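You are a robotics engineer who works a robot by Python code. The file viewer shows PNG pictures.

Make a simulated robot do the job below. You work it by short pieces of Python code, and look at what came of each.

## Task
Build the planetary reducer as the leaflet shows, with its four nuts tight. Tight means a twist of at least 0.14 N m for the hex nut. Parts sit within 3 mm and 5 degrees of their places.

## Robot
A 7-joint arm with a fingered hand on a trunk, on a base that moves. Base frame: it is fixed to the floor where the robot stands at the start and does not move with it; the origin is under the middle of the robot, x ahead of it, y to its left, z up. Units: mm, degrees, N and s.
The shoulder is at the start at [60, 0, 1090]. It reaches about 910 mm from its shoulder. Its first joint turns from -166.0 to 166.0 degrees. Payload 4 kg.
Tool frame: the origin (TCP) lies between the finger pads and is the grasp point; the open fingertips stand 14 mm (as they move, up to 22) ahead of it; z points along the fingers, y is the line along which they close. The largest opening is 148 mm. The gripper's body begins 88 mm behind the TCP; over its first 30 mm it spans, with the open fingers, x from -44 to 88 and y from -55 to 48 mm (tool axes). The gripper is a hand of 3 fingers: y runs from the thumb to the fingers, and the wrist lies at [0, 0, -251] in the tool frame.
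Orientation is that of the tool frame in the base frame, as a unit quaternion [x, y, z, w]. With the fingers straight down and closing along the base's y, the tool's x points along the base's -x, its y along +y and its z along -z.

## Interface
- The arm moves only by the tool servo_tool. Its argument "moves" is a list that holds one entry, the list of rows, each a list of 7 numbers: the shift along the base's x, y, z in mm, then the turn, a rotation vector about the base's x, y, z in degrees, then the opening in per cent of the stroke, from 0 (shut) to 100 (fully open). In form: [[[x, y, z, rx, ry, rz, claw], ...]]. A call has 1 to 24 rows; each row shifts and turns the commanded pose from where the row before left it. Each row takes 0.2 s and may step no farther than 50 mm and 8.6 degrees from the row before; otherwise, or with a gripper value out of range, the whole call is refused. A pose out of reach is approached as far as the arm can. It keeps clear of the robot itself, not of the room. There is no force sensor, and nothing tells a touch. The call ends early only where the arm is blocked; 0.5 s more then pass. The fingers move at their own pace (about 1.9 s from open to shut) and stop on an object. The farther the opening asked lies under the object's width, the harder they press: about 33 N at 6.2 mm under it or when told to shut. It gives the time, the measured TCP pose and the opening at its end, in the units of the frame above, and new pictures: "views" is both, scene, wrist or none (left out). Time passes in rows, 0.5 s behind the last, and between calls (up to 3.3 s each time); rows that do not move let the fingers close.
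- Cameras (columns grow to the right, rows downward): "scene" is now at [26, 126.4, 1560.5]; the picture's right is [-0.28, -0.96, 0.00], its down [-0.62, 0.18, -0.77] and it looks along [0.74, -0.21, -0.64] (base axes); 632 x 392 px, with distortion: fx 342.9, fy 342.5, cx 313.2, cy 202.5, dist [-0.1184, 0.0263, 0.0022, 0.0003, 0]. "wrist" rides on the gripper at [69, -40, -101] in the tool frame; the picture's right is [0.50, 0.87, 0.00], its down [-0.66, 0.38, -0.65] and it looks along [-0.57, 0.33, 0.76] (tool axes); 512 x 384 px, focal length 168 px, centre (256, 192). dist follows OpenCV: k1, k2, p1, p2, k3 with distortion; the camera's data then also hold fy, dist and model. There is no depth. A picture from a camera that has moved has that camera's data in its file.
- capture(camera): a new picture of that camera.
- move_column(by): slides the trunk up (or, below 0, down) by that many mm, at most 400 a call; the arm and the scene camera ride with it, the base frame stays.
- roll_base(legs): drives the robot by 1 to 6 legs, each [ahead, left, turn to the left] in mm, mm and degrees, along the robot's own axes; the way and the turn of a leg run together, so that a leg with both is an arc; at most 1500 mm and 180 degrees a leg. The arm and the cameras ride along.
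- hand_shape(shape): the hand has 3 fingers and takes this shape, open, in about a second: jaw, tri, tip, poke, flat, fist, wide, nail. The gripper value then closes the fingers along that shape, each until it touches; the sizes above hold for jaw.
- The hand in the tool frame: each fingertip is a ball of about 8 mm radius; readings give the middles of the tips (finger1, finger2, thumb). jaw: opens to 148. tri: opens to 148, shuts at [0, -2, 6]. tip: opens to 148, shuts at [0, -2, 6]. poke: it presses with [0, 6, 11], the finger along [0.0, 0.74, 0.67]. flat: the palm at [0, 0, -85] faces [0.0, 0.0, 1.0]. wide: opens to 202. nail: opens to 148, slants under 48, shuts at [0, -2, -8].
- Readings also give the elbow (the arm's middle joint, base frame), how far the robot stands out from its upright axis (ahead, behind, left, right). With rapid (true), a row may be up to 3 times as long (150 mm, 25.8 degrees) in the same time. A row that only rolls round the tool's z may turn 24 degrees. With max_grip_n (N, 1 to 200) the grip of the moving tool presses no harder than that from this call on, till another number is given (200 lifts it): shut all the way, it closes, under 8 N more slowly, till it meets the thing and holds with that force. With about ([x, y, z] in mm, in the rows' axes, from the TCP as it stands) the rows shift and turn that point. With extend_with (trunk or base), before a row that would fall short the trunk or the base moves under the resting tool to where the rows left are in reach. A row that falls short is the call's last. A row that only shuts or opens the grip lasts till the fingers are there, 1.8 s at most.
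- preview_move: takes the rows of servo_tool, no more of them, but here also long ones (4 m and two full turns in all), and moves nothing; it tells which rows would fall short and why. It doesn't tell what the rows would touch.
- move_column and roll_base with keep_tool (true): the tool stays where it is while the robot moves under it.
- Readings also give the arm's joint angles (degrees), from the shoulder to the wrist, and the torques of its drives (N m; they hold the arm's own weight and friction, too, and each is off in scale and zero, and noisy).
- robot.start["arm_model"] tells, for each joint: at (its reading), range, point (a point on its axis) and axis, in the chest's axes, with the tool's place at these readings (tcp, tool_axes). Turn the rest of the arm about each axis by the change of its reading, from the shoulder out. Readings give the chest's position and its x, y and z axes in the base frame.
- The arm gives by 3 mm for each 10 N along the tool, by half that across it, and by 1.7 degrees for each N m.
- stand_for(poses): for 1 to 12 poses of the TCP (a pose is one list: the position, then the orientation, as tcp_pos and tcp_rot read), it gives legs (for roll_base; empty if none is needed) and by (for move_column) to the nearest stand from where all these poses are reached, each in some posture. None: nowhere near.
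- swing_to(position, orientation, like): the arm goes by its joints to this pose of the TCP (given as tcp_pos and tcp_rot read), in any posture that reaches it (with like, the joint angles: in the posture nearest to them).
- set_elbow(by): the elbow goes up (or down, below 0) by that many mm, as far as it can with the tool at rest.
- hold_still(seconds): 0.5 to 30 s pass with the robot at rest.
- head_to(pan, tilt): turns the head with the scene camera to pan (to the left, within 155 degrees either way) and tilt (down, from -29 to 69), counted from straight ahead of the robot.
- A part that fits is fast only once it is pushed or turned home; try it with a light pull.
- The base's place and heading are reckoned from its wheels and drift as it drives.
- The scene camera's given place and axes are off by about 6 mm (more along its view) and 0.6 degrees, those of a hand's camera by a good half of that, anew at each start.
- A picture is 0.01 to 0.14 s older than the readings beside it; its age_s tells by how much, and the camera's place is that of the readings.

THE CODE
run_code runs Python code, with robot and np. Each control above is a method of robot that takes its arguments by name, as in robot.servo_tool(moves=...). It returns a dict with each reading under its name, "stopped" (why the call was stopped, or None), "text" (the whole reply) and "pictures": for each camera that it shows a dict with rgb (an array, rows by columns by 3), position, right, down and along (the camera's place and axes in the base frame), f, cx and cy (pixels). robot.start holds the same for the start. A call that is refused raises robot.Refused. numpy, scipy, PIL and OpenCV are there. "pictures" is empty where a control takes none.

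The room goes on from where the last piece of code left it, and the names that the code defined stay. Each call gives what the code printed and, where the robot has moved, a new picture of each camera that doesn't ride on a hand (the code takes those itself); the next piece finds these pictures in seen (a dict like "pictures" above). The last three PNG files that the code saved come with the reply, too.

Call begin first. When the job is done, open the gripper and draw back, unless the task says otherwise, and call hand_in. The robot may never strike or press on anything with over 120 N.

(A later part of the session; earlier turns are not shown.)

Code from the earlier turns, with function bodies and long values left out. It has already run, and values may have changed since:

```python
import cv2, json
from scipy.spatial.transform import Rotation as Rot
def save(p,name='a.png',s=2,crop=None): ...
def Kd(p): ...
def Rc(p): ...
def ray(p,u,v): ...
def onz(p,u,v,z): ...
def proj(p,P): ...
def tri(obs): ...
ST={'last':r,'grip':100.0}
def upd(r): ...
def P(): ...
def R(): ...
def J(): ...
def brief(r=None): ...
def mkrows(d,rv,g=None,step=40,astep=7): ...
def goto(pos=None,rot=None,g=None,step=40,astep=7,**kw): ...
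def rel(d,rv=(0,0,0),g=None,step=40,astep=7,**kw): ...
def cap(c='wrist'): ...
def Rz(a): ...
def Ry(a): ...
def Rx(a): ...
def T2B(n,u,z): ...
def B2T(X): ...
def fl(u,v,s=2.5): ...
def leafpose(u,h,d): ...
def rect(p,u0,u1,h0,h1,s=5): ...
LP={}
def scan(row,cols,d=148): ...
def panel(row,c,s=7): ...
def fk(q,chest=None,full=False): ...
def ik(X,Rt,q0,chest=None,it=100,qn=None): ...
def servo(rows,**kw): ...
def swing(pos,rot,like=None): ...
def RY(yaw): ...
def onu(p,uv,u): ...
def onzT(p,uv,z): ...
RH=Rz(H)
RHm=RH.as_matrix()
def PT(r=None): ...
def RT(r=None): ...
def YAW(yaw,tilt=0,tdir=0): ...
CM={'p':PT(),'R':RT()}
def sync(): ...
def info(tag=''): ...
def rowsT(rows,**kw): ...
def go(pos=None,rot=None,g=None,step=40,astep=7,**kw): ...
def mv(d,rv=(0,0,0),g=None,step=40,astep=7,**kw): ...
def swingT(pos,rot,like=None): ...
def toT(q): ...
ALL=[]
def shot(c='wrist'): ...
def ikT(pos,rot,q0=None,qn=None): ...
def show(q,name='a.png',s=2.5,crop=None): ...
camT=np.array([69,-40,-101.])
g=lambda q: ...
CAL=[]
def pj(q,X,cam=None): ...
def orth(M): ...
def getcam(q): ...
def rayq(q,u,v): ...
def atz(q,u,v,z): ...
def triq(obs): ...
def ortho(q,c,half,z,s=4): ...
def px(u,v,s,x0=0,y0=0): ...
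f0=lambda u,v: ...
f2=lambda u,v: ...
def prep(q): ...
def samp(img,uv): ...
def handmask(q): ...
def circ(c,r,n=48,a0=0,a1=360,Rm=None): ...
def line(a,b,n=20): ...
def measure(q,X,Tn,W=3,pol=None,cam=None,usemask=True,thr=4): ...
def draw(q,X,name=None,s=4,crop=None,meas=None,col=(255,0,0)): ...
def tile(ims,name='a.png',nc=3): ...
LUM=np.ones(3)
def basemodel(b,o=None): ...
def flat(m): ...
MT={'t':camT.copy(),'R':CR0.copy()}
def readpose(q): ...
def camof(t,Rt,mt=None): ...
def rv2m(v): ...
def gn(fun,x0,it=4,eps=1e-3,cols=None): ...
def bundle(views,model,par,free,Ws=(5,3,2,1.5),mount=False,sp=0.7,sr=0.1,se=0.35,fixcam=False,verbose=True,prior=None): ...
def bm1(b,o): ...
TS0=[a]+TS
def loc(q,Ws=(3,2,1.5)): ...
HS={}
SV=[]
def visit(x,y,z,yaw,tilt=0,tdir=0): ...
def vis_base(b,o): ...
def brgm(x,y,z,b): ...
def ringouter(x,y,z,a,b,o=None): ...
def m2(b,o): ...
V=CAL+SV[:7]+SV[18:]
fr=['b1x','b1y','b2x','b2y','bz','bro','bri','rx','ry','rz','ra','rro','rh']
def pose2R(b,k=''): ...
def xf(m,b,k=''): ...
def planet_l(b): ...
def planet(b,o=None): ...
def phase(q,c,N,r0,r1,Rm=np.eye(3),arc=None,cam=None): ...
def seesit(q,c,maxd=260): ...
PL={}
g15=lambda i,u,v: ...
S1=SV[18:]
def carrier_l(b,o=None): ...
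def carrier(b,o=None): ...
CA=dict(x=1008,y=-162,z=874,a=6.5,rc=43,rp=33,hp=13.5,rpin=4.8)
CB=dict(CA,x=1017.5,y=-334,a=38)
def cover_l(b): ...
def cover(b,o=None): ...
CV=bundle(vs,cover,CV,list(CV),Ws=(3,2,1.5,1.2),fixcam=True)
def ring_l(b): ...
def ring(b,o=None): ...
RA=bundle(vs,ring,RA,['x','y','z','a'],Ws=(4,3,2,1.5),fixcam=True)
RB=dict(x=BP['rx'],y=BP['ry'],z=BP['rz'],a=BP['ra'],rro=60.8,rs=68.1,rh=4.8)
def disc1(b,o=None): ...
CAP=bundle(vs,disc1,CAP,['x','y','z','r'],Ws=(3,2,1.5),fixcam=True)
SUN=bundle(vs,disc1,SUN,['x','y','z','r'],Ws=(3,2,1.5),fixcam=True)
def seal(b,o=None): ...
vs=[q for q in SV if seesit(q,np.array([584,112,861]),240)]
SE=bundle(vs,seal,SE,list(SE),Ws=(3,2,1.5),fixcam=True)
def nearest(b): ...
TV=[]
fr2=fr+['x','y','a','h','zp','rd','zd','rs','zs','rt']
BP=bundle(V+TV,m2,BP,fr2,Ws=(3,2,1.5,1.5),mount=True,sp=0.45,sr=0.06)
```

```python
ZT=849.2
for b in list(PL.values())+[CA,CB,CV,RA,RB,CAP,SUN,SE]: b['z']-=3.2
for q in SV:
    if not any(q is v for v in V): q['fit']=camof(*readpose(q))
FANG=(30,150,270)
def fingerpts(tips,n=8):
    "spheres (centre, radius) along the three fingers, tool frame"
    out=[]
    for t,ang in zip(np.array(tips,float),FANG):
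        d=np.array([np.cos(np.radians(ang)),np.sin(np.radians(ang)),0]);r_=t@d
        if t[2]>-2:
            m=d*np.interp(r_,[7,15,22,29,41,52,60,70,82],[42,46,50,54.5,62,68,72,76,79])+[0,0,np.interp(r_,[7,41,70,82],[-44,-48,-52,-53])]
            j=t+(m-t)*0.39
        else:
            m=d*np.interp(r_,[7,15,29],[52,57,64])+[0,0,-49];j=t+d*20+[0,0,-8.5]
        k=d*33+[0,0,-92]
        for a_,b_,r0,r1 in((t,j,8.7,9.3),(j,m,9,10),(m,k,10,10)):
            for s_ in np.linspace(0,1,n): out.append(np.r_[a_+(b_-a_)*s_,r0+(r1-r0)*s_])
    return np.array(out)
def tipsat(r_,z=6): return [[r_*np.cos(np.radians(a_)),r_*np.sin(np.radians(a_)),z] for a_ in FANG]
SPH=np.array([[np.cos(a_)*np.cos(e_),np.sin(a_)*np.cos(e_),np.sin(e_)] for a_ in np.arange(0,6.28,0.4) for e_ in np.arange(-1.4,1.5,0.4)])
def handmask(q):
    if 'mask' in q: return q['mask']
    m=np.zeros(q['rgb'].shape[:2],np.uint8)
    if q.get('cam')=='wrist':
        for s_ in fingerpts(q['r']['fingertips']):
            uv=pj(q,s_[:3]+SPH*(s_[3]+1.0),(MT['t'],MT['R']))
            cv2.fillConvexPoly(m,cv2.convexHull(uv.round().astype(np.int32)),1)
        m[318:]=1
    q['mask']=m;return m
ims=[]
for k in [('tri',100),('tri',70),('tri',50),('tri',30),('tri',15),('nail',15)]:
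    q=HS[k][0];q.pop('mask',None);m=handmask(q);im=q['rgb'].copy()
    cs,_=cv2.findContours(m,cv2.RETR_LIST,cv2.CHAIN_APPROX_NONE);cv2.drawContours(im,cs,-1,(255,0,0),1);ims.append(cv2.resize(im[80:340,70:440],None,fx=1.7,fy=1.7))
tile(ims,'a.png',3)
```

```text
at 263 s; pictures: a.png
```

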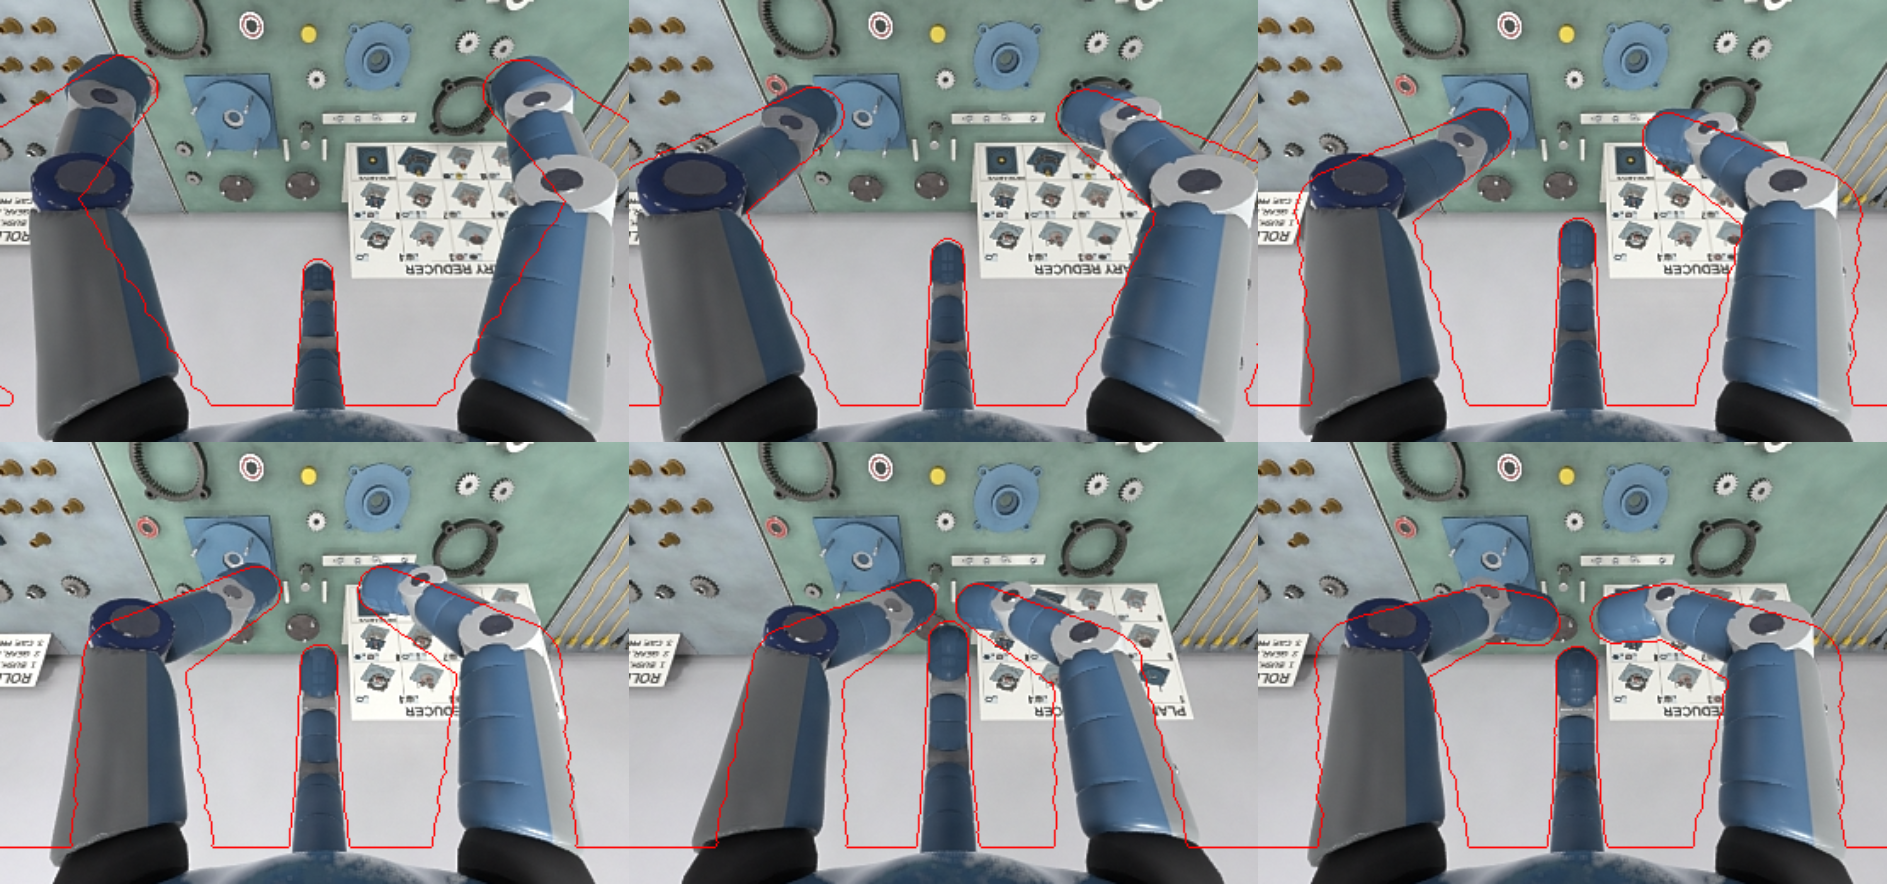

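```python
def fingerpts(tips,n=8):
    out=[]
    for t,ang in zip(np.array(tips,float),FANG):
        d=np.array([np.cos(np.radians(ang)),np.sin(np.radians(ang)),0]);r_=t@d
        if t[2]>-2:
            m=d*np.interp(r_,[7,15,22,29,41,52,60,70,82],[43,48,52,56,62,66.5,68.5,69.5,69.5])+[0,0,np.interp(r_,[7,41,70,82],[-42,-46,-50,-50])]
            j=t+(m-t)*0.39
        else:
            m=d*np.interp(r_,[7,15,29],[53,59,65])+[0,0,-47];j=t+d*20+[0,0,-8.5]
        k=d*37+[0,0,-92]
        for a_,b_,r0,r1 in((t,j,8.7,9.5),(j,m,9.5,10.5),(m,k,10.5,10)):
            for s_ in np.linspace(0,1,n): out.append(np.r_[a_+(b_-a_)*s_,r0+(r1-r0)*s_])
    return np.array(out)
Y0=YAW(0).as_matrix()
def occluded(X,o,occ):
    bad=np.zeros(len(X),bool);d=o-X
    for (cx,cy,r_,z0,z1) in occ:
        t0=np.clip((z0-X[:,2])/d[:,2],0,1);t1=np.clip((z1-X[:,2])/d[:,2],0,1)
        e=X[:,:2]-[cx,cy];ts=np.clip(-(e*d[:,:2]).sum(1)/((d[:,:2]**2).sum(1)+1e-9),t0,t1)
        bad|=(np.linalg.norm(e+ts[:,None]*d[:,:2],axis=1)<r_)&(t1>0.004)
    return bad
_measure=measure
def measure(q,X,Tn,W=3,pol=None,cam=None,**kw):
    m,n,w=_measure(q,X,Tn,W,pol,cam,**kw)
    if q.get('occ'): w=w*~occluded(X,(cam if cam is not None else getcam(q))[0],q['occ'])
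    return m,n,w
STAT={'b1':True,'b2':True,'ringB':True};STACK=[];HELD={}
def WORLD(b,o):
    out=vis_base(b,o)
    if STAT['b1']: out+=brgm(b['b1x'],b['b1y'],b['bz'],b)
    if STAT['b2']: out+=brgm(b['b2x'],b['b2y'],b['bz'],b)
    if STAT['ringB']: out+=ringouter(b['rx'],b['ry'],b['rz'],b['ra'],b)
    return out+EXTRA(b,o)
def EXTRA(b,o): return []
def hand(q):
    t,Rt=q['tool'] if 'tool' in q else readpose(q); return t,Rt@Y0.T
def loc(q,Ws=(2.5,1.5,1.2)):
    occ=list(STACK)+[(BP['x'],BP['y'],BP['rd']-1.5,BP['zp'],BP['zd'])]
    if HELD:
        t,Rh=hand(q);b=HELD['b'];c=t+Rh@[b['x'],b['y'],b['z']]
        occ+=[(c[0],c[1],r_+2,c[2]+z0,c[2]+z1) for r_,z0,z1 in HELD['cyl']]
    q['occ']=occ
    bundle([q],WORLD,BP,[],Ws=Ws,verbose=False,sp=0.45,sr=0.05);q['occ']=None
    return q['tool']
def look(vision=True):
    q=shot()
    if vision: loc(q)
    else: q['tool']=readpose(q);q['fit']=camof(*q['tool'])
    CM['p']=q['tool'][0].copy();CM['R']=Rot.from_matrix(q['tool'][1])
    return q
def hview(q):
    h={k:q[k] for k in('rgb','f','cx','cy','cam','r')};h['fit']=(Y0@MT['t'],Y0@MT['R']);h['mask']=handmask(q);return h
def fitpart(q,model,b,free,Ws=(3,2,1.3,1.0),prior=None,verbose=False):
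    b=dict(b)
    for k in free: b.setdefault(k,0.)
    return bundle([q],model,b,free,Ws=Ws,fixcam=True,verbose=verbose,prior=prior)
def toH(q,b):
    t,Rh=hand(q);b=dict(b);c=Rh.T@(np.array([b['x'],b['y'],b['z']])-t);Rm=Rh.T@pose2R(b);return setpose(b,c,Rm)
def toW(q,b):
    t,Rh=hand(q);b=dict(b);c=t+Rh@np.array([b['x'],b['y'],b['z']]);Rm=Rh@pose2R(b);return setpose(b,c,Rm)
def setpose(b,c,Rm):
    zz=Rm[:,2];ax=np.cross([0,0,1],zz);s_=np.linalg.norm(ax);rv=ax/(s_+1e-12)*np.degrees(np.arctan2(s_,zz[2]))
    R2=rv2m(rv).T@Rm
    b.update(x=c[0],y=c[1],z=c[2],tx=rv[0],ty=rv[1],a=np.degrees(np.arctan2(R2[1,0],R2[0,0])));return b
def ps(b): return 'xyz %.2f %.2f %.2f tilt %.2f %.2f a %.2f'%tuple(b.get(k,0) for k in('x','y','z','tx','ty','a'))
def bearing_l(b): return brgm(0,0,0,BP)+[circ([0,0,0],b['ro'],30)+(-LUM,'o'),circ([0,0,0],b['ri'],16)+(LUM,'i')]
def bearing(b,o=None): return xf(bearing_l(b),b)
def pct(w): return float(np.clip(w/148*100,0,100))
def grip(g,force=None,n=1):
    kw={} if force is None else {'max_grip_n':force}
    r=rowsT([[0,0,0,0,0,0,g]]*n,**kw);print('grip',r['gripper_width'],r['fingertips']);return r
def tq(): return np.array(ST['last']['joint torques'])
B1=dict(x=BP['b1x'],y=BP['b1y'],z=BP['bz'],a=0,ro=20.7,ri=10.3)
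B1=bundle([SV[4],SV[5]],bearing,B1,['ro','ri'],Ws=(1.5,1),fixcam=True)
sync();go([B1['x'],B1['y'],1000],YAW(1.5),g=pct(62));go([B1['x'],B1['y'],900])
STAT['b1']=False
q=look();info();b=fitpart(q,bearing,B1,['x','y'],verbose=True);print(q['D'])
draw(q,flat(bearing(b))[0],'a.png',4,crop=(130,60,380,280));
```

```text
ro=20.70(0.09) ri=10.42(0.12) | n,med [90.    0.12]
 t 265.7 cmd [ 644.  -240.4  901.5] err [-0.5 -0.7  1.8] rot err [-0.01 -0.01  0.02] w 61.4 J [0.8, 22.3, 2.2, 141.1, -2.9, 16.8, -57.4] cz 1156.0
x=647.16(0.10) y=-239.94(0.09) | n,med [90.    0.14]
[ 0.2  -0.03 -0.47  0.02  0.01 -0.03]
at 266 s; pictures: scene, a.png
```

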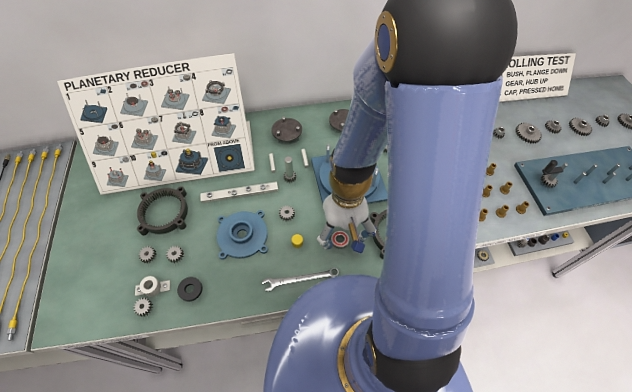

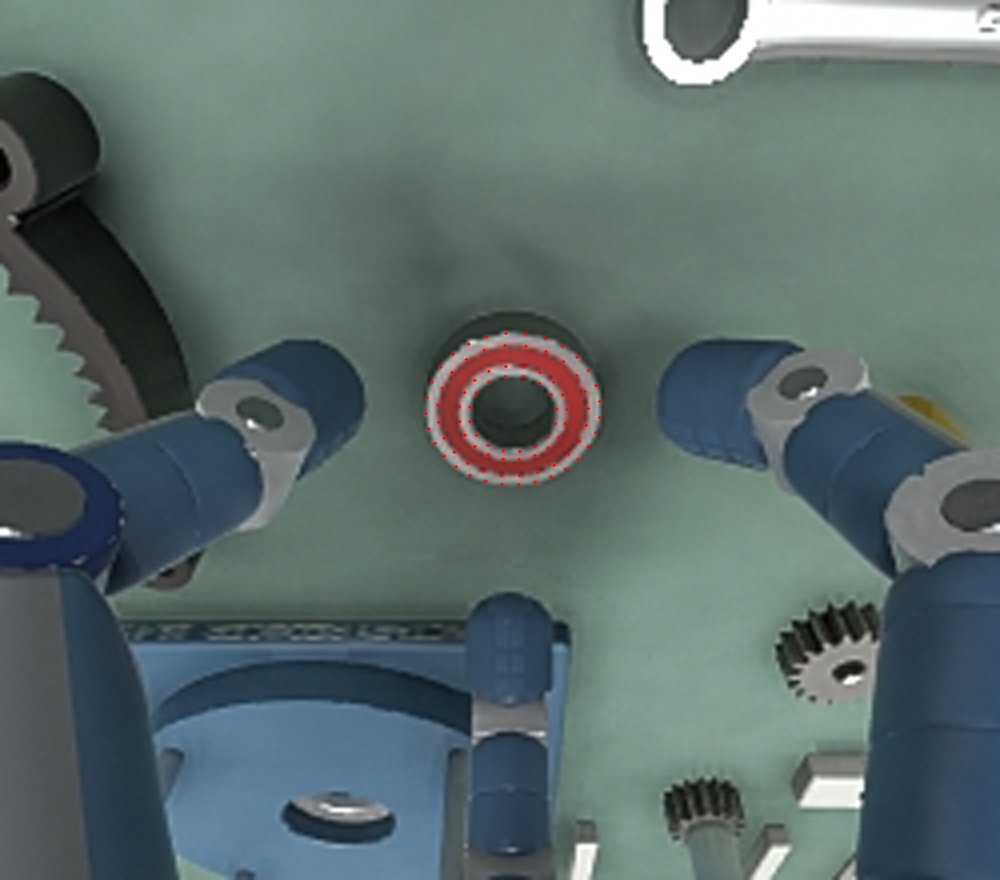

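```python
def sideview(q,p0,p1,z0,z1,s=8):
    p0=np.array(p0,float);p1=np.array(p1,float);L=np.linalg.norm(p1-p0)
    tt=np.linspace(0,1,int(L*s));zz=np.linspace(z1,z0,int((z1-z0)*s))
    X=np.zeros((len(zz),len(tt),3));X[...,:2]=p0+(p1-p0)*tt[None,:,None];X[...,2]=zz[:,None]
    return samp(q['rgb'],pj(q,X))
c=np.array([BP['x'],BP['y']]);Rb=Rz(BP['a']).as_matrix()[:2,:2]
def servo_to(xyz,rot=None,tol=(0.4,0.4,0.6),vision=True,n=5,step=2.0):
    for i in range(n):
        q=look(vision);e=np.array(xyz)-CM['p']
        er=0 if rot is None else np.linalg.norm((rot*CM['R'].inv()).as_rotvec(degrees=True))
        if (np.abs(e)<tol).all() and er<0.25: break
        go(xyz,rot,step=step if np.linalg.norm(e)<25 else 10)
    else: q=look(vision)
    return q
q=servo_to([b['x'],b['y'],872],YAW(1.5));info();t0_=tq()
q=servo_to([b['x'],b['y'],865],YAW(1.5));info();print(tq()-t0_)
tile([sideview(x,c+Rb@[-85,85],c+Rb@[-85,-85],847,864) for x in (q,ALL[-3],SV[1])],'b.png',1)
grip(0,15,2)
q=look();info();b=fitpart(q,bearing,b,['x','y'],verbose=True);bh=toH(q,b);print(ps(b),'|',ps(bh))
bh2=fitpart(hview(q),bearing,bh,['x','y','z','tx','ty'],verbose=True)
draw(q,flat(bearing(b))[0],'a.png',5,crop=(170,110,340,270));
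```

```text
t 268.1 cmd [ 647.  -239.9  872. ] err [-1.5  0.5  0.7] rot err [-0.1  -0.01  0.  ] w 61.7 J [0.1, 28.5, 1.5, 140.3, -3.7, 11.2, -56.8] cz 1156.0
 t 270.6 cmd [ 647.2 -239.7  865.2] err [ 0.3 -0.1  1.9] rot err [ 0.05 -0.12 -0.05] w 62.1 J [-1.0, 29.9, 0.7, 139.9, -4.1, 10.3, -56.3] cz 1156.0
[-0.06 -0.21 -0.05 -0.3  -0.06  0.16  0.06]
grip 36.6 [[22.2, 14.3, 5.9], [-22.9, 13.6, 6.4], [-0.7, -24.6, 5.6]]
 t 272.3 cmd [ 647.3 -239.8  864.9] err [ 0.2 -0.1  2. ] rot err [ 0.07 -0.11 -0.04] w 36.6 J [-1.1, 30.0, 0.7, 139.9, -4.1, 10.3, -56.2] cz 1155.9
x=648.33(0.10) y=-239.11(0.09) | n,med [66.    0.14]
xyz 648.33 -239.11 861.43 tilt 0.00 0.00 a 0.00 | xyz 1.05 0.73 -3.50 tilt 0.38 -0.24 a -1.64
x=0.89(0.55) y=0.73(0.10) z=-3.29(0.67) tx=0.29(0.79) ty=-0.44(0.93) | n,med [66.    0.14]
at 272 s; pictures: scene, b.png, a.png
```

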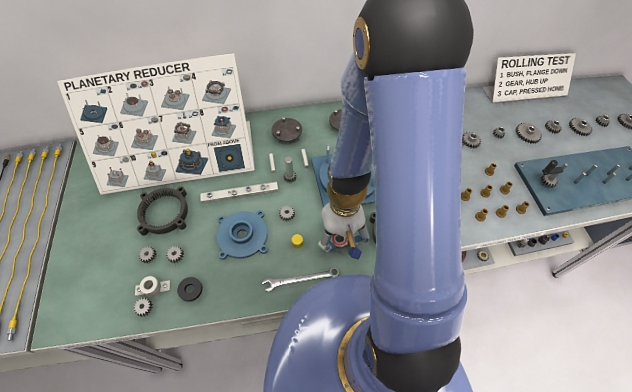

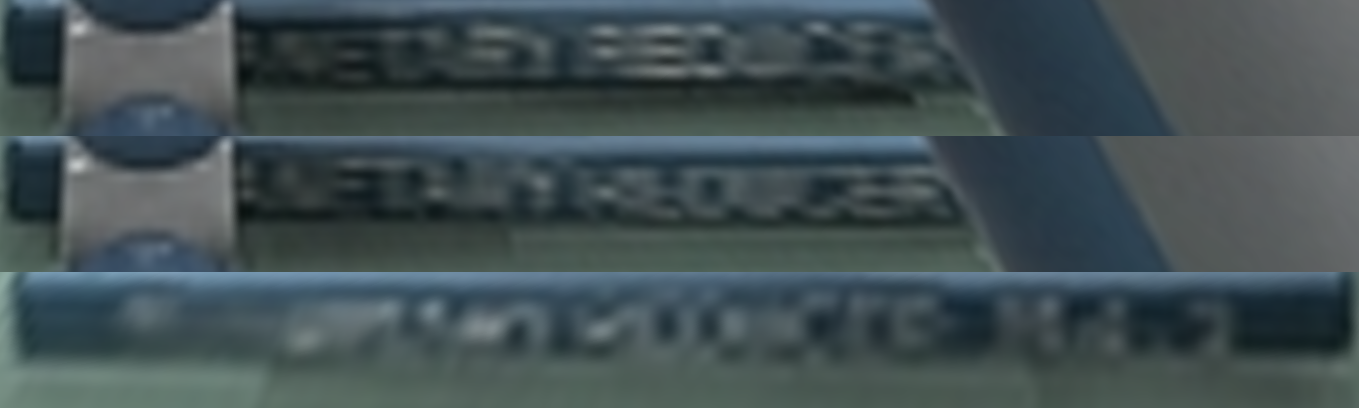

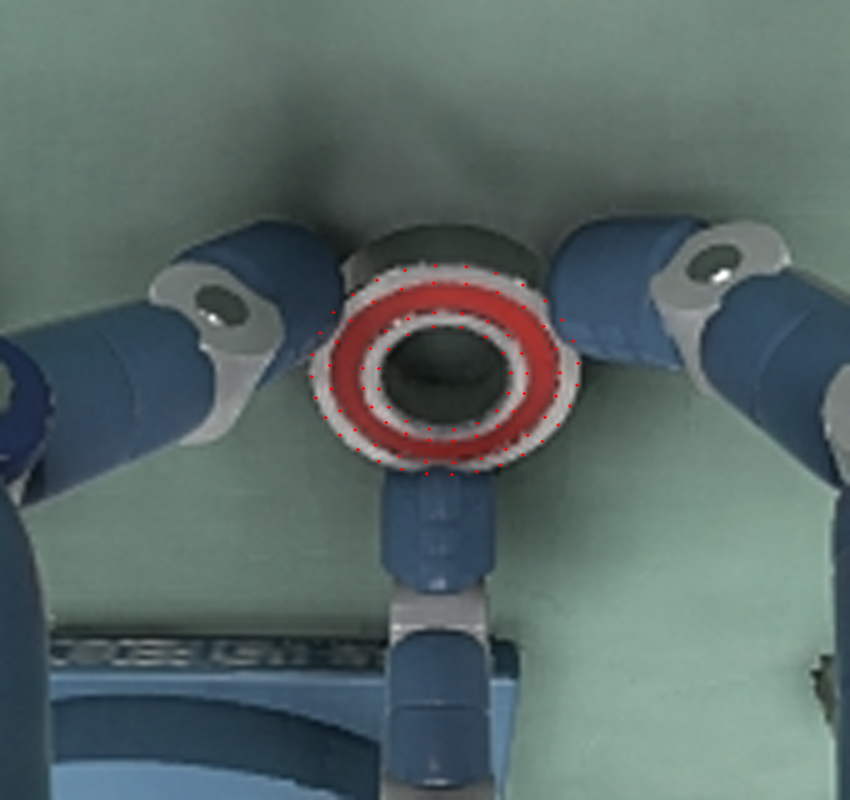

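```python
HELD.update(b=bh,cyl=[(21,-12,0)],model=bearing)
def inhand(q,free=('x','y','z','tx','ty'),prior=None,Ws=(2.5,1.5,1.0),update=True):
    b=fitpart(hview(q),HELD['model'],HELD['b'],list(free),Ws=Ws,prior=prior if prior is not None else {'z':0.3,'tx':1.5,'ty':1.5})
    if update: HELD['b']=b
    return b
def drawheld(q,name='a.png',s=4,crop=(130,70,380,290),world=True):
    X=flat(HELD['model'](toW(q,HELD['b'])))[0] if HELD else np.zeros((0,3))
    Xw=flat(WORLD(BP,getcam(q)[0]))[0]
    return draw(q,X if len(X) else Xw,name,s,crop=crop,meas=pj(q,Xw) if world and len(X) else None)
mv([0,0,20],step=4);q=look();print(ps(inhand(q,prior={})))
go([B1['x'],B1['y'],985]);go([BP['x'],BP['y'],985]);q=look();print(ps(inhand(q,prior={})),q['D'])
go([BP['x'],BP['y'],915],step=10);q=look();print(ps(inhand(q,prior={})),q['D'],q['sd']);print(ps(toW(q,HELD['b'])))
drawheld(q);
```

```text
xyz 0.84 0.47 -3.08 tilt 0.83 -0.20 a -1.64
xyz 0.65 0.54 -3.07 tilt 0.65 -0.79 a -1.64 [ 1.13 -0.5  -0.13 -0.01 -0.01 -0.01]
xyz 0.35 0.35 -2.57 tilt 0.58 -0.62 a -1.64 [-0.25 -0.11  0.3   0.05  0.02 -0.01] [0.04 0.06 0.07 0.03 0.03 0.03]
xyz 820.19 -301.55 914.51 tilt 0.12 -0.51 a -0.05
at 278 s; pictures: scene, a.png
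```

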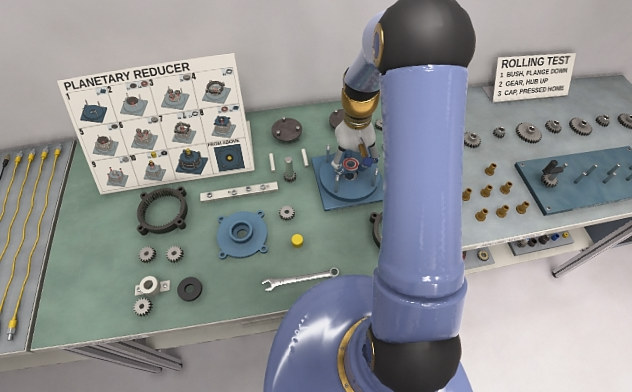

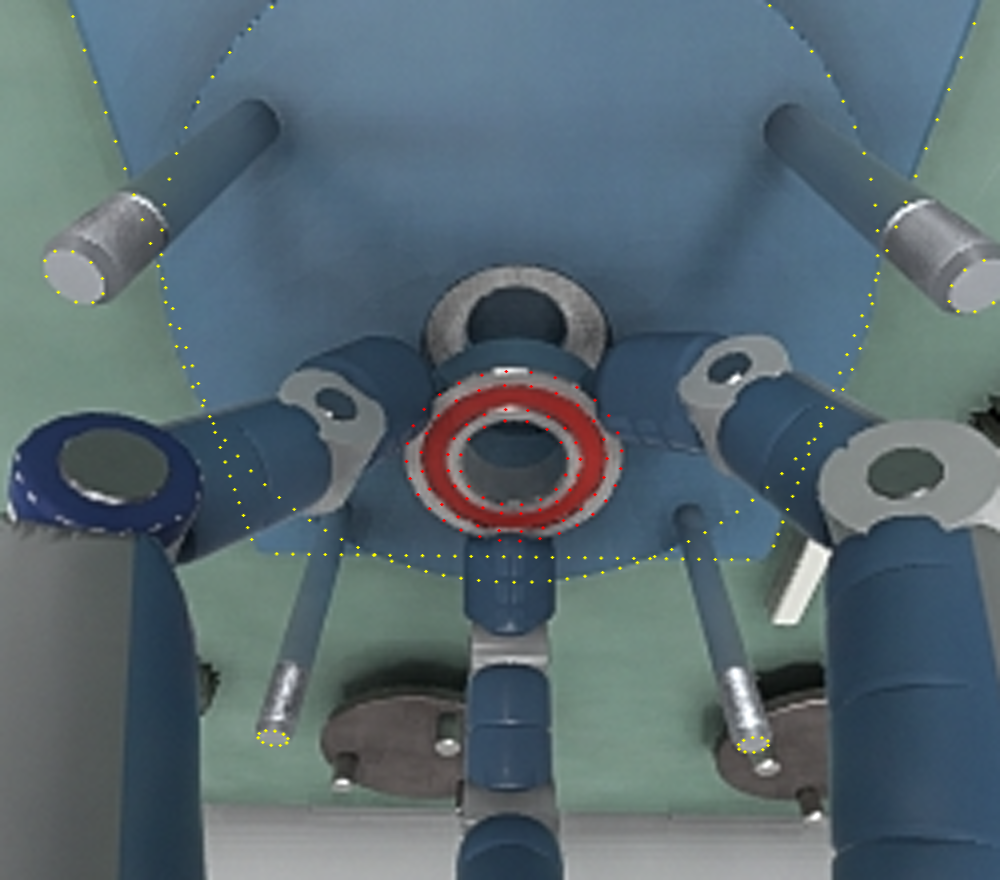

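```python
def wrap(a,p): return (a+p/2)%p-p/2
def align(tgt,ang=None,per=360,tol=(0.22,0.22,0.5),ttol=0.5,atol=0.7,n=6,vision=True,step=2.0,free=('x','y','z','tx','ty'),prior=None,level=True,quiet=False):
    for i in range(n+1):
        q=look(vision);bh=inhand(q,free,prior);w=toW(q,bh)
        e=np.array(tgt)-[w['x'],w['y'],w['z']]
        rv=np.array([-w['tx']*level,-w['ty']*level,0 if ang is None else wrap(ang-w['a'],per)])
        ok=(np.abs(e)<tol).all() and np.hypot(*rv[:2])<ttol and abs(rv[2])<atol
        if not quiet or ok or i==n: print(' al',i,'err',e.round(2),'rot',rv.round(2),'| hand',ps(bh))
        if ok or i==n: break
        if np.hypot(*rv[:2])<ttol*0.6: rv[:2]=0
        if abs(rv[2])<atol*0.6: rv[2]=0
        off=np.array([w['x'],w['y'],w['z']])-CM['p']
        mv(e+off-rv2m(rv)@off,rv,step=step if np.linalg.norm(e)<25 else 8,astep=3)
    return q,w
HELD['b'].update(x=0.8,z=-3.2)
q,w=align([BP['x'],BP['y'],894],ttol=0.8)
t0_=tq();print(t0_)
mv([0,0,-4],step=0.5);q=look();w=toW(q,inhand(q));print(ps(w),ps(HELD['b']),tq()-t0_)
drawheld(q,s=5,crop=(170,110,340,270));
```

```text
al 0 err [ -3.5    0.39 -19.97] rot [-0.21  1.    0.  ] | hand xyz 0.79 0.35 -3.11 tilt 0.65 -1.12 a -1.64
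 al 1 err [-1.56  0.75 -2.01] rot [0.01 0.09 0.  ] | hand xyz 0.71 0.33 -3.06 tilt 0.70 -1.24 a -1.64
 al 2 err [0.11 0.56 0.27] rot [-0.07  0.12  0.  ] | hand xyz 0.69 0.33 -3.02 tilt 0.76 -1.23 a -1.64
 al 3 err [-0.03 -0.49  0.79] rot [-0.24  0.08  0.  ] | hand xyz 0.64 0.30 -2.99 tilt 0.93 -1.24 a -1.64
 al 4 err [ 0.89 -0.73 -0.91] rot [-0.31  0.18  0.  ] | hand xyz 0.63 0.30 -2.96 tilt 1.03 -1.31 a -1.64
 al 5 err [-0.16  0.34 -0.14] rot [-0.22  0.04  0.  ] | hand xyz 0.61 0.31 -2.95 tilt 0.93 -1.20 a -1.64
 al 6 err [-0.5   0.6   0.01] rot [-0.32 -0.13  0.  ] | hand xyz 0.78 0.08 -2.88 tilt 1.04 -1.02 a -1.64
[ -0.77 -15.66   0.29  -4.47   0.14   0.13   0.01]
xyz 817.05 -301.69 891.00 tilt 0.42 -0.24 a -0.05 xyz 0.63 0.13 -2.80 tilt 1.16 -1.32 a -1.64 [ 0.36  1.95  0.09  0.95 -0.02  0.08  0.  ]
at 285 s; pictures: scene, a.png
```

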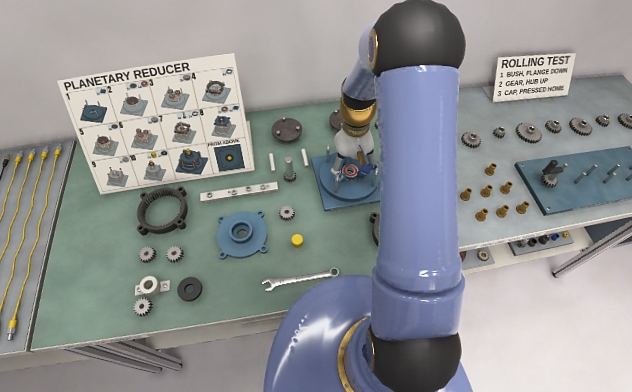

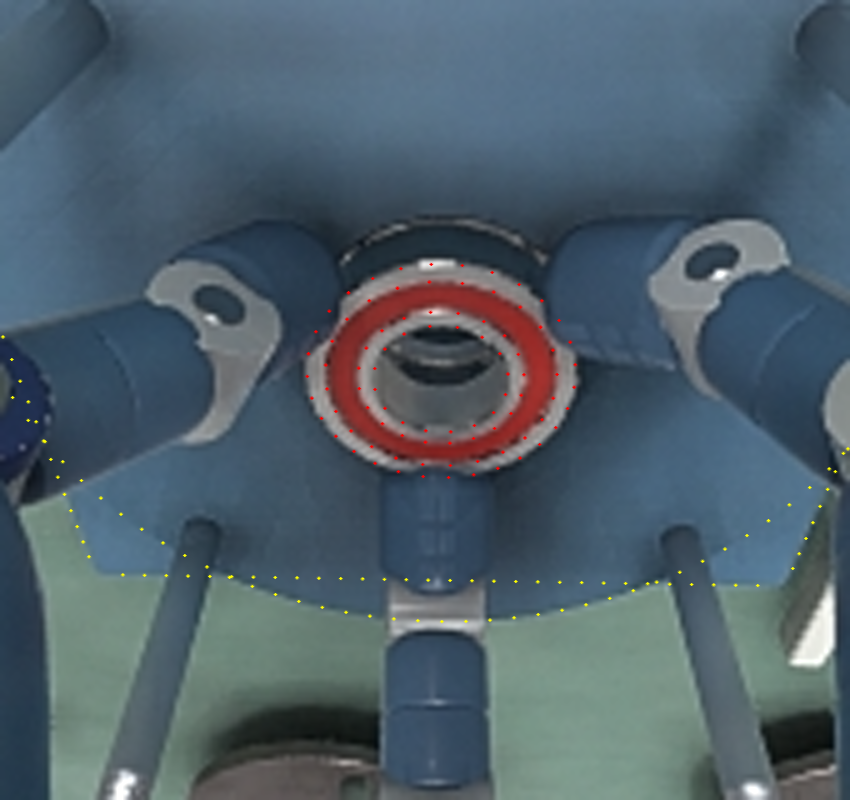

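```python
mv([0,0.4,-2],step=0.5);q=look();w=toW(q,inhand(q));print(ps(w),ps(HELD['b']),tq()-t0_)
grip(pct(54));HELD.clear()
q=look();b=fitpart(q,bearing,dict(w,x=BP['x'],y=BP['y'],z=882),['z'],Ws=(8,5,3));b=fitpart(q,bearing,b,['x','y','z','tx','ty'],verbose=True)
draw(q,flat(bearing(b))[0],'a.png',5,crop=(170,100,340,270));
# regress landing errors on the reading errors
i0=[i for i,x in enumerate(ALL) if x is CAL[-1]][0]
seqs=[TS0,ALL[i0+1:i0+25]]
E=[];F=[]
for S in seqs:
    for q1,q2 in zip(S[:-1],S[1:]):
        d=q2['cp']-q1['cp'];t1=q1['tool'][0]
        if np.linalg.norm(d)<0.4: continue
        E.append(q2['tool'][0]-t1-d)
        x=B2T(fk(q1['J'],(np.array(q1['r']['chest position']),np.array(q1['r']['chest axes']).T))[0])
        F.append(np.stack([q1['tcp']-t1,q1['position']-q1['tool'][1]@camT-t1,x-t1,d],1))
E=np.array(E);F=np.array(F);F-=F.mean(0)
print(E.std(0),[np.corrcoef(E.ravel(),F[...,k].ravel())[0,1].round(2) for k in range(4)],np.linalg.lstsq(F.reshape(-1,4),E.ravel(),rcond=None)[0])
print(np.corrcoef(E[1:].ravel(),E[:-1].ravel())[0,1])
```

```text
xyz 817.21 -301.55 890.69 tilt 0.60 -0.78 a -0.09 xyz 0.38 -0.16 -2.71 tilt 1.23 -1.77 a -1.64 [-1.04  3.71  0.52  1.12  0.11  0.03  0.02]
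grip 57.7 [[32.0, 18.7, 5.7], [-30.6, 17.5, 4.7], [-0.2, -35.7, 6.6]]
x=816.80(0.42) y=-301.47(0.08) z=881.43(0.61) tx=0.03(0.76) ty=-0.13(0.78) | n,med [89.    0.11]
[0.65 0.66 0.84] [np.float64(0.0), np.float64(-0.24), np.float64(0.01), np.float64(0.15)] [ 0.01 -0.36 -0.02  0.04]
-0.2550114507662753
at 287 s; pictures: scene, a.png
```

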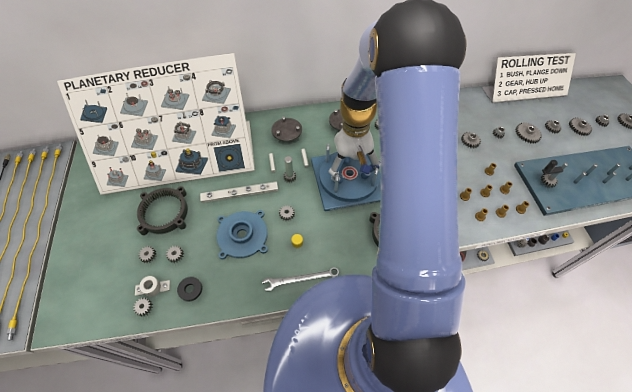

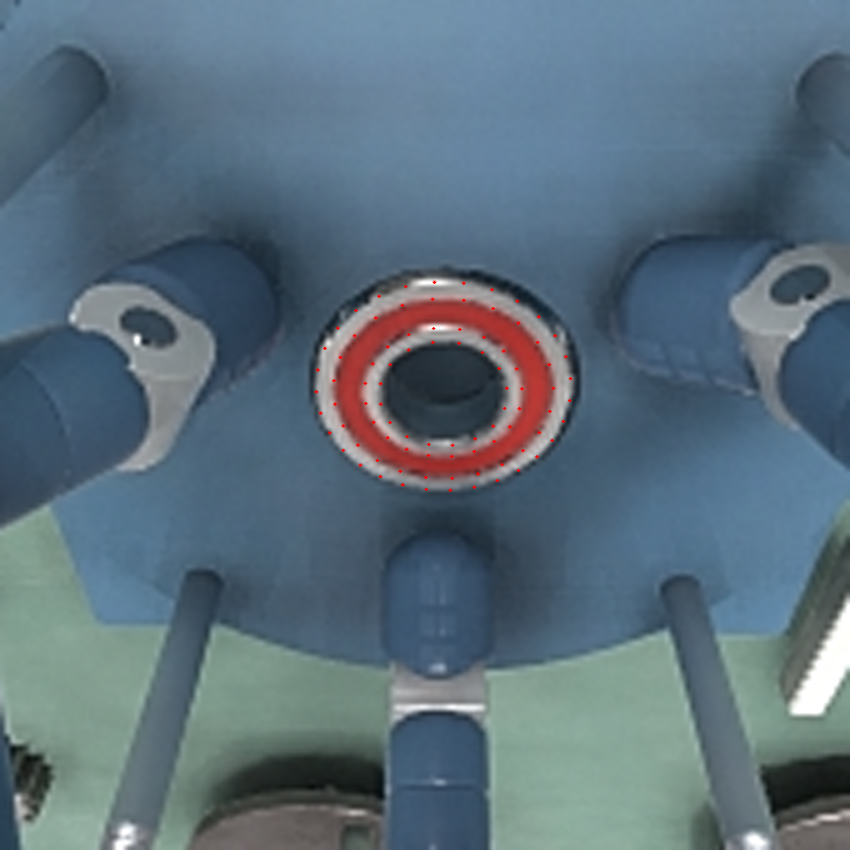

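```python
def fz(t0):
    "rough upward force on the tool from the change of the joint torques"
    x,RR,pts,axs=fk(J(),None,True);Jv=np.cross(axs,x-pts)/1000
    A=np.hstack([Jv,axs]);d=tq()-t0
    w_=np.array([0.25,0.25,0.15,0.15,0.05,0.05,0.03])
    f=np.linalg.solve((A/w_[:,None]).T@(A/w_[:,None])+np.diag([1/30**2]*3+[1/0.3**2]*3),(A/w_[:,None]).T@(-d/w_))
    return np.r_[RHm.T@f[:3],RHm.T@f[3:]]
mv([0,0,10],step=3);grip(pct(15),200)
q=servo_to([BP['x'],BP['y'],898],YAW(1.5),tol=(0.7,0.7,0.8));t0_=tq();z0=CM['p'][2]
for k in range(4):
    mv([0,0,-2.5],step=0.5);q=look();print(CM['p'],fz(t0_),ST['last']['fingertips'])
mv([0,0,25],step=3);grip(pct(70))
q=look();b=fitpart(q,bearing,dict(b,x=BP['x'],y=BP['y'],tx=0,ty=0),['z'],verbose=True)
draw(q,flat(bearing(b))[0],'a.png',5,crop=(170,80,340,250));
```

```text
grip 15.5 [[9.1, 4.2, 4.1], [-9.6, 4.9, 3.9], [0.0, -12.0, 4.8]]
[ 817.02 -300.14  896.38] [ 1.08 -0.18  0.36  0.03  0.32 -0.  ] [[13.2, 8.0, 5.8], [-14.1, 7.1, 5.2], [-0.5, -14.7, 5.1]]
[ 817.2  -300.18  895.93] [-3.72 -0.01  7.62 -0.1  -0.8  -0.02] [[13.2, 8.0, 5.8], [-14.1, 7.1, 5.2], [-0.5, -14.7, 5.1]]
[ 816.87 -300.69  895.64] [-1.59  2.22 11.64  0.31 -0.06  0.03] [[13.2, 8.0, 5.8], [-14.1, 7.1, 5.2], [-0.5, -14.7, 5.1]]
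[ 816.91 -301.01  896.  ] [-2.58  0.29 19.51  0.16 -0.2   0.04] [[13.2, 8.0, 5.8], [-13.1, 7.3, 5.8], [-0.5, -14.7, 5.1]]
grip 69.0 [[37.6, 22.0, 6.5], [-37.2, 20.8, 6.1], [-0.8, -42.4, 5.7]]
z=880.39(0.18) | n,med [90.    0.32]
at 300 s; pictures: scene, a.png
```

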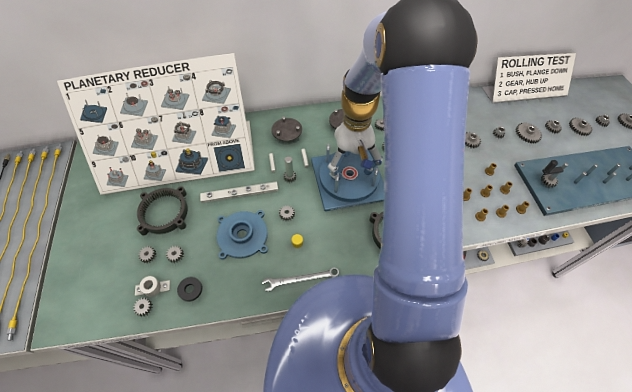

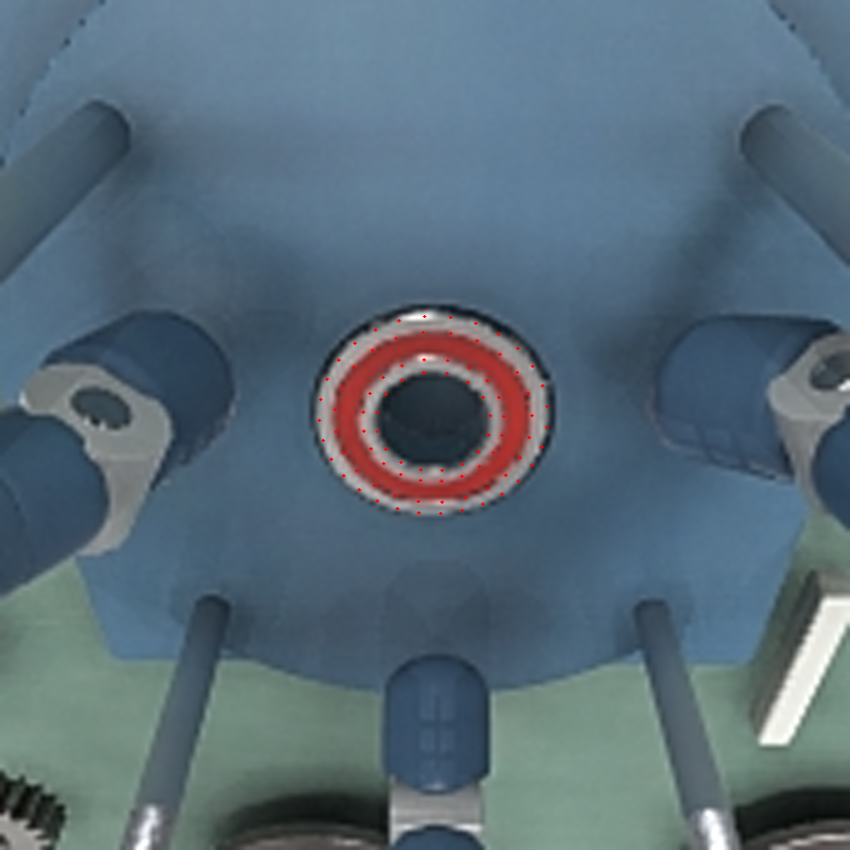

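```python
def prev(pos,rot):
    d=RH.apply(np.array(pos)-CM['p']);rv=RH.apply((rot*CM['R'].inv()).as_rotvec(degrees=True))
    print(robot.preview_move(moves=[[[float(x) for x in list(d)+list(rv)+[ST['grip']]]]])['text'])
go([BP['x'],BP['y'],990],g=pct(110))
def EXTRA(b,o): return brgm(b['ix'],b['iy'],b['iz'],b) if STAT.get('bin') else []
for y_ in (0,-30,-60): print(ikT([CA['x'],CA['y'],874],YAW(y_)))
prev([CA['x'],CA['y'],874],YAW(-30));prev([CB['x'],CB['y'],874],YAW(0));prev([PL['pl5']['x'],PL['pl5']['y'],866],YAW(0))
q=LP[2,3];save(q['rgb'][::-1,::-1],'a.png',9,(335,255,512,335))
print(B2T(ST['last']['chest position']))
```

```text
(array([ -7.11,  78.91,   1.55,  28.21,  -1.58,  72.89, -52.4 ]), np.float64(0.04195138802266588))
(array([ -8.7 ,  78.95,  -5.12,  28.21,   5.27,  72.94, -24.1 ]), np.float64(0.0038658899919364336))
(array([-10.27,  79.17, -11.75,  28.24,  12.07,  73.17,   4.22]), np.float64(0.03225639047264876))
every row is in reach
fingertips at the last pose, as now bent (base frame): [[1007.0, 102.0, 869.0], [1078.0, 21.0, 869.0], [973.0, 0.0, 869.0]]
would fall short: row 1 (row 1: the arm is stretched; short by 7.0 mm and 0.0 degrees; no clear posture reaches the last pose from here; it does with the base 100.0 mm ahead and 0.0 to the left; it does with the tool turned by [7.0, -13.0, 0.0] degrees about the base axes; with extend_with the robot looks for a place from which the rows are in reach)
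fingertips at the last pose, as now bent (base frame): [[1022.0, -78.0, 869.0], [1125.0, -112.0, 869.0], [1044.0, -183.0, 869.0]]
would fall short: row 1 (row 1: the arm is stretched; short by 6.0 mm and 0.0 degrees; no clear posture reaches the last pose from here; it does with the base 100.0 mm ahead and 0.0 to the left; it does with the tool turned by [7.0, -13.0, 0.0] degrees about the base axes; with extend_with the robot looks for a place from which the rows are in reach)
fingertips at the last pose, as now bent (base frame): [[1019.0, -189.0, 861.0], [1121.0, -224.0, 861.0], [1040.0, -294.0, 861.0]]
[ 295.91 -244.4  1155.8 ]
at 301 s; pictures: scene, a.png
```

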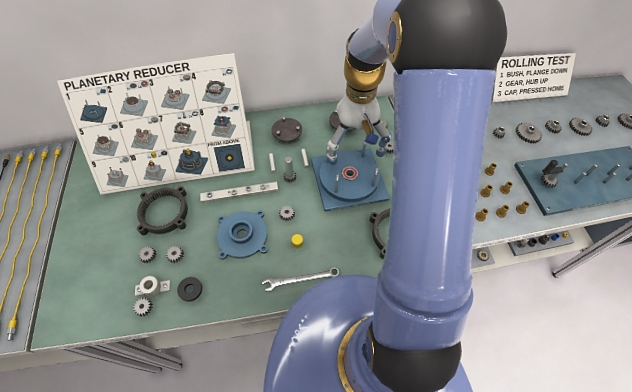

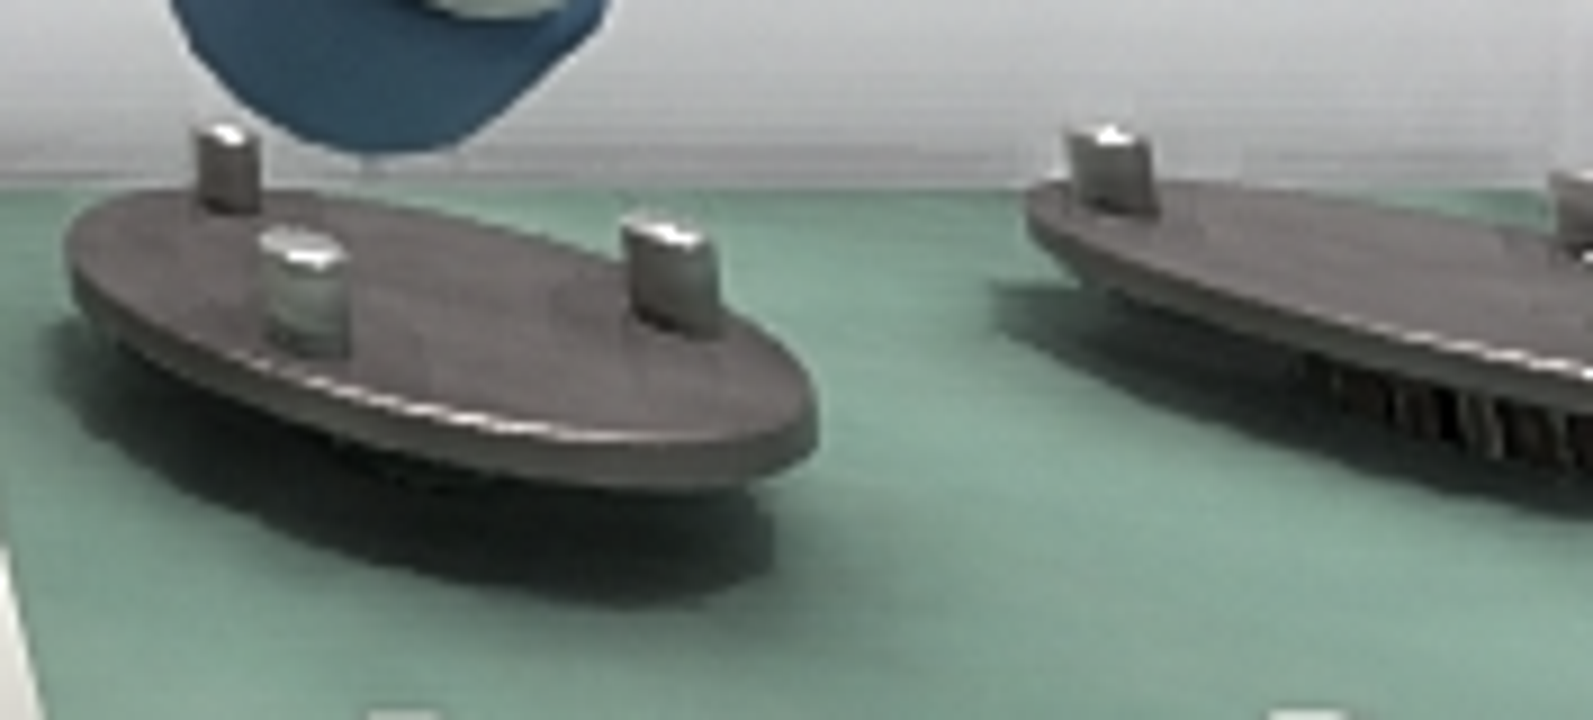

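```python
sync();go([680,-200,1050],YAW(-20),g=100);go([520,120,1030],YAW(-60));go([440,130,950],YAW(-85));info()
a=look(False)
go([400,130,850],YAW(-85));info();b=look(False)
go([440,130,1000],YAW(-85))
tile([cv2.resize(x['rgb'][20:260,130:370],None,fx=4,fy=4,interpolation=cv2.INTER_CUBIC) for x in (a,b)],'a.png',2)
```

```text
t 306.0 cmd [440. 130. 950.] err [-1.7 -3.1  1.5] rot err [-0.15 -0.46 -0.56] w 147.2 J [-63.9, 24.6, 16.3, 121.5, -12.4, 35.5, 114.1] cz 1155.8
 t 307.1 cmd [400. 130. 850.] err [-0.2  3.1  0.3] rot err [ 0.31 -0.1   0.1 ] w 147.2 J [-75.3, 39.0, 9.4, 122.2, -17.4, 19.6, 123.6] cz 1155.8
at 308 s; pictures: scene, a.png
```

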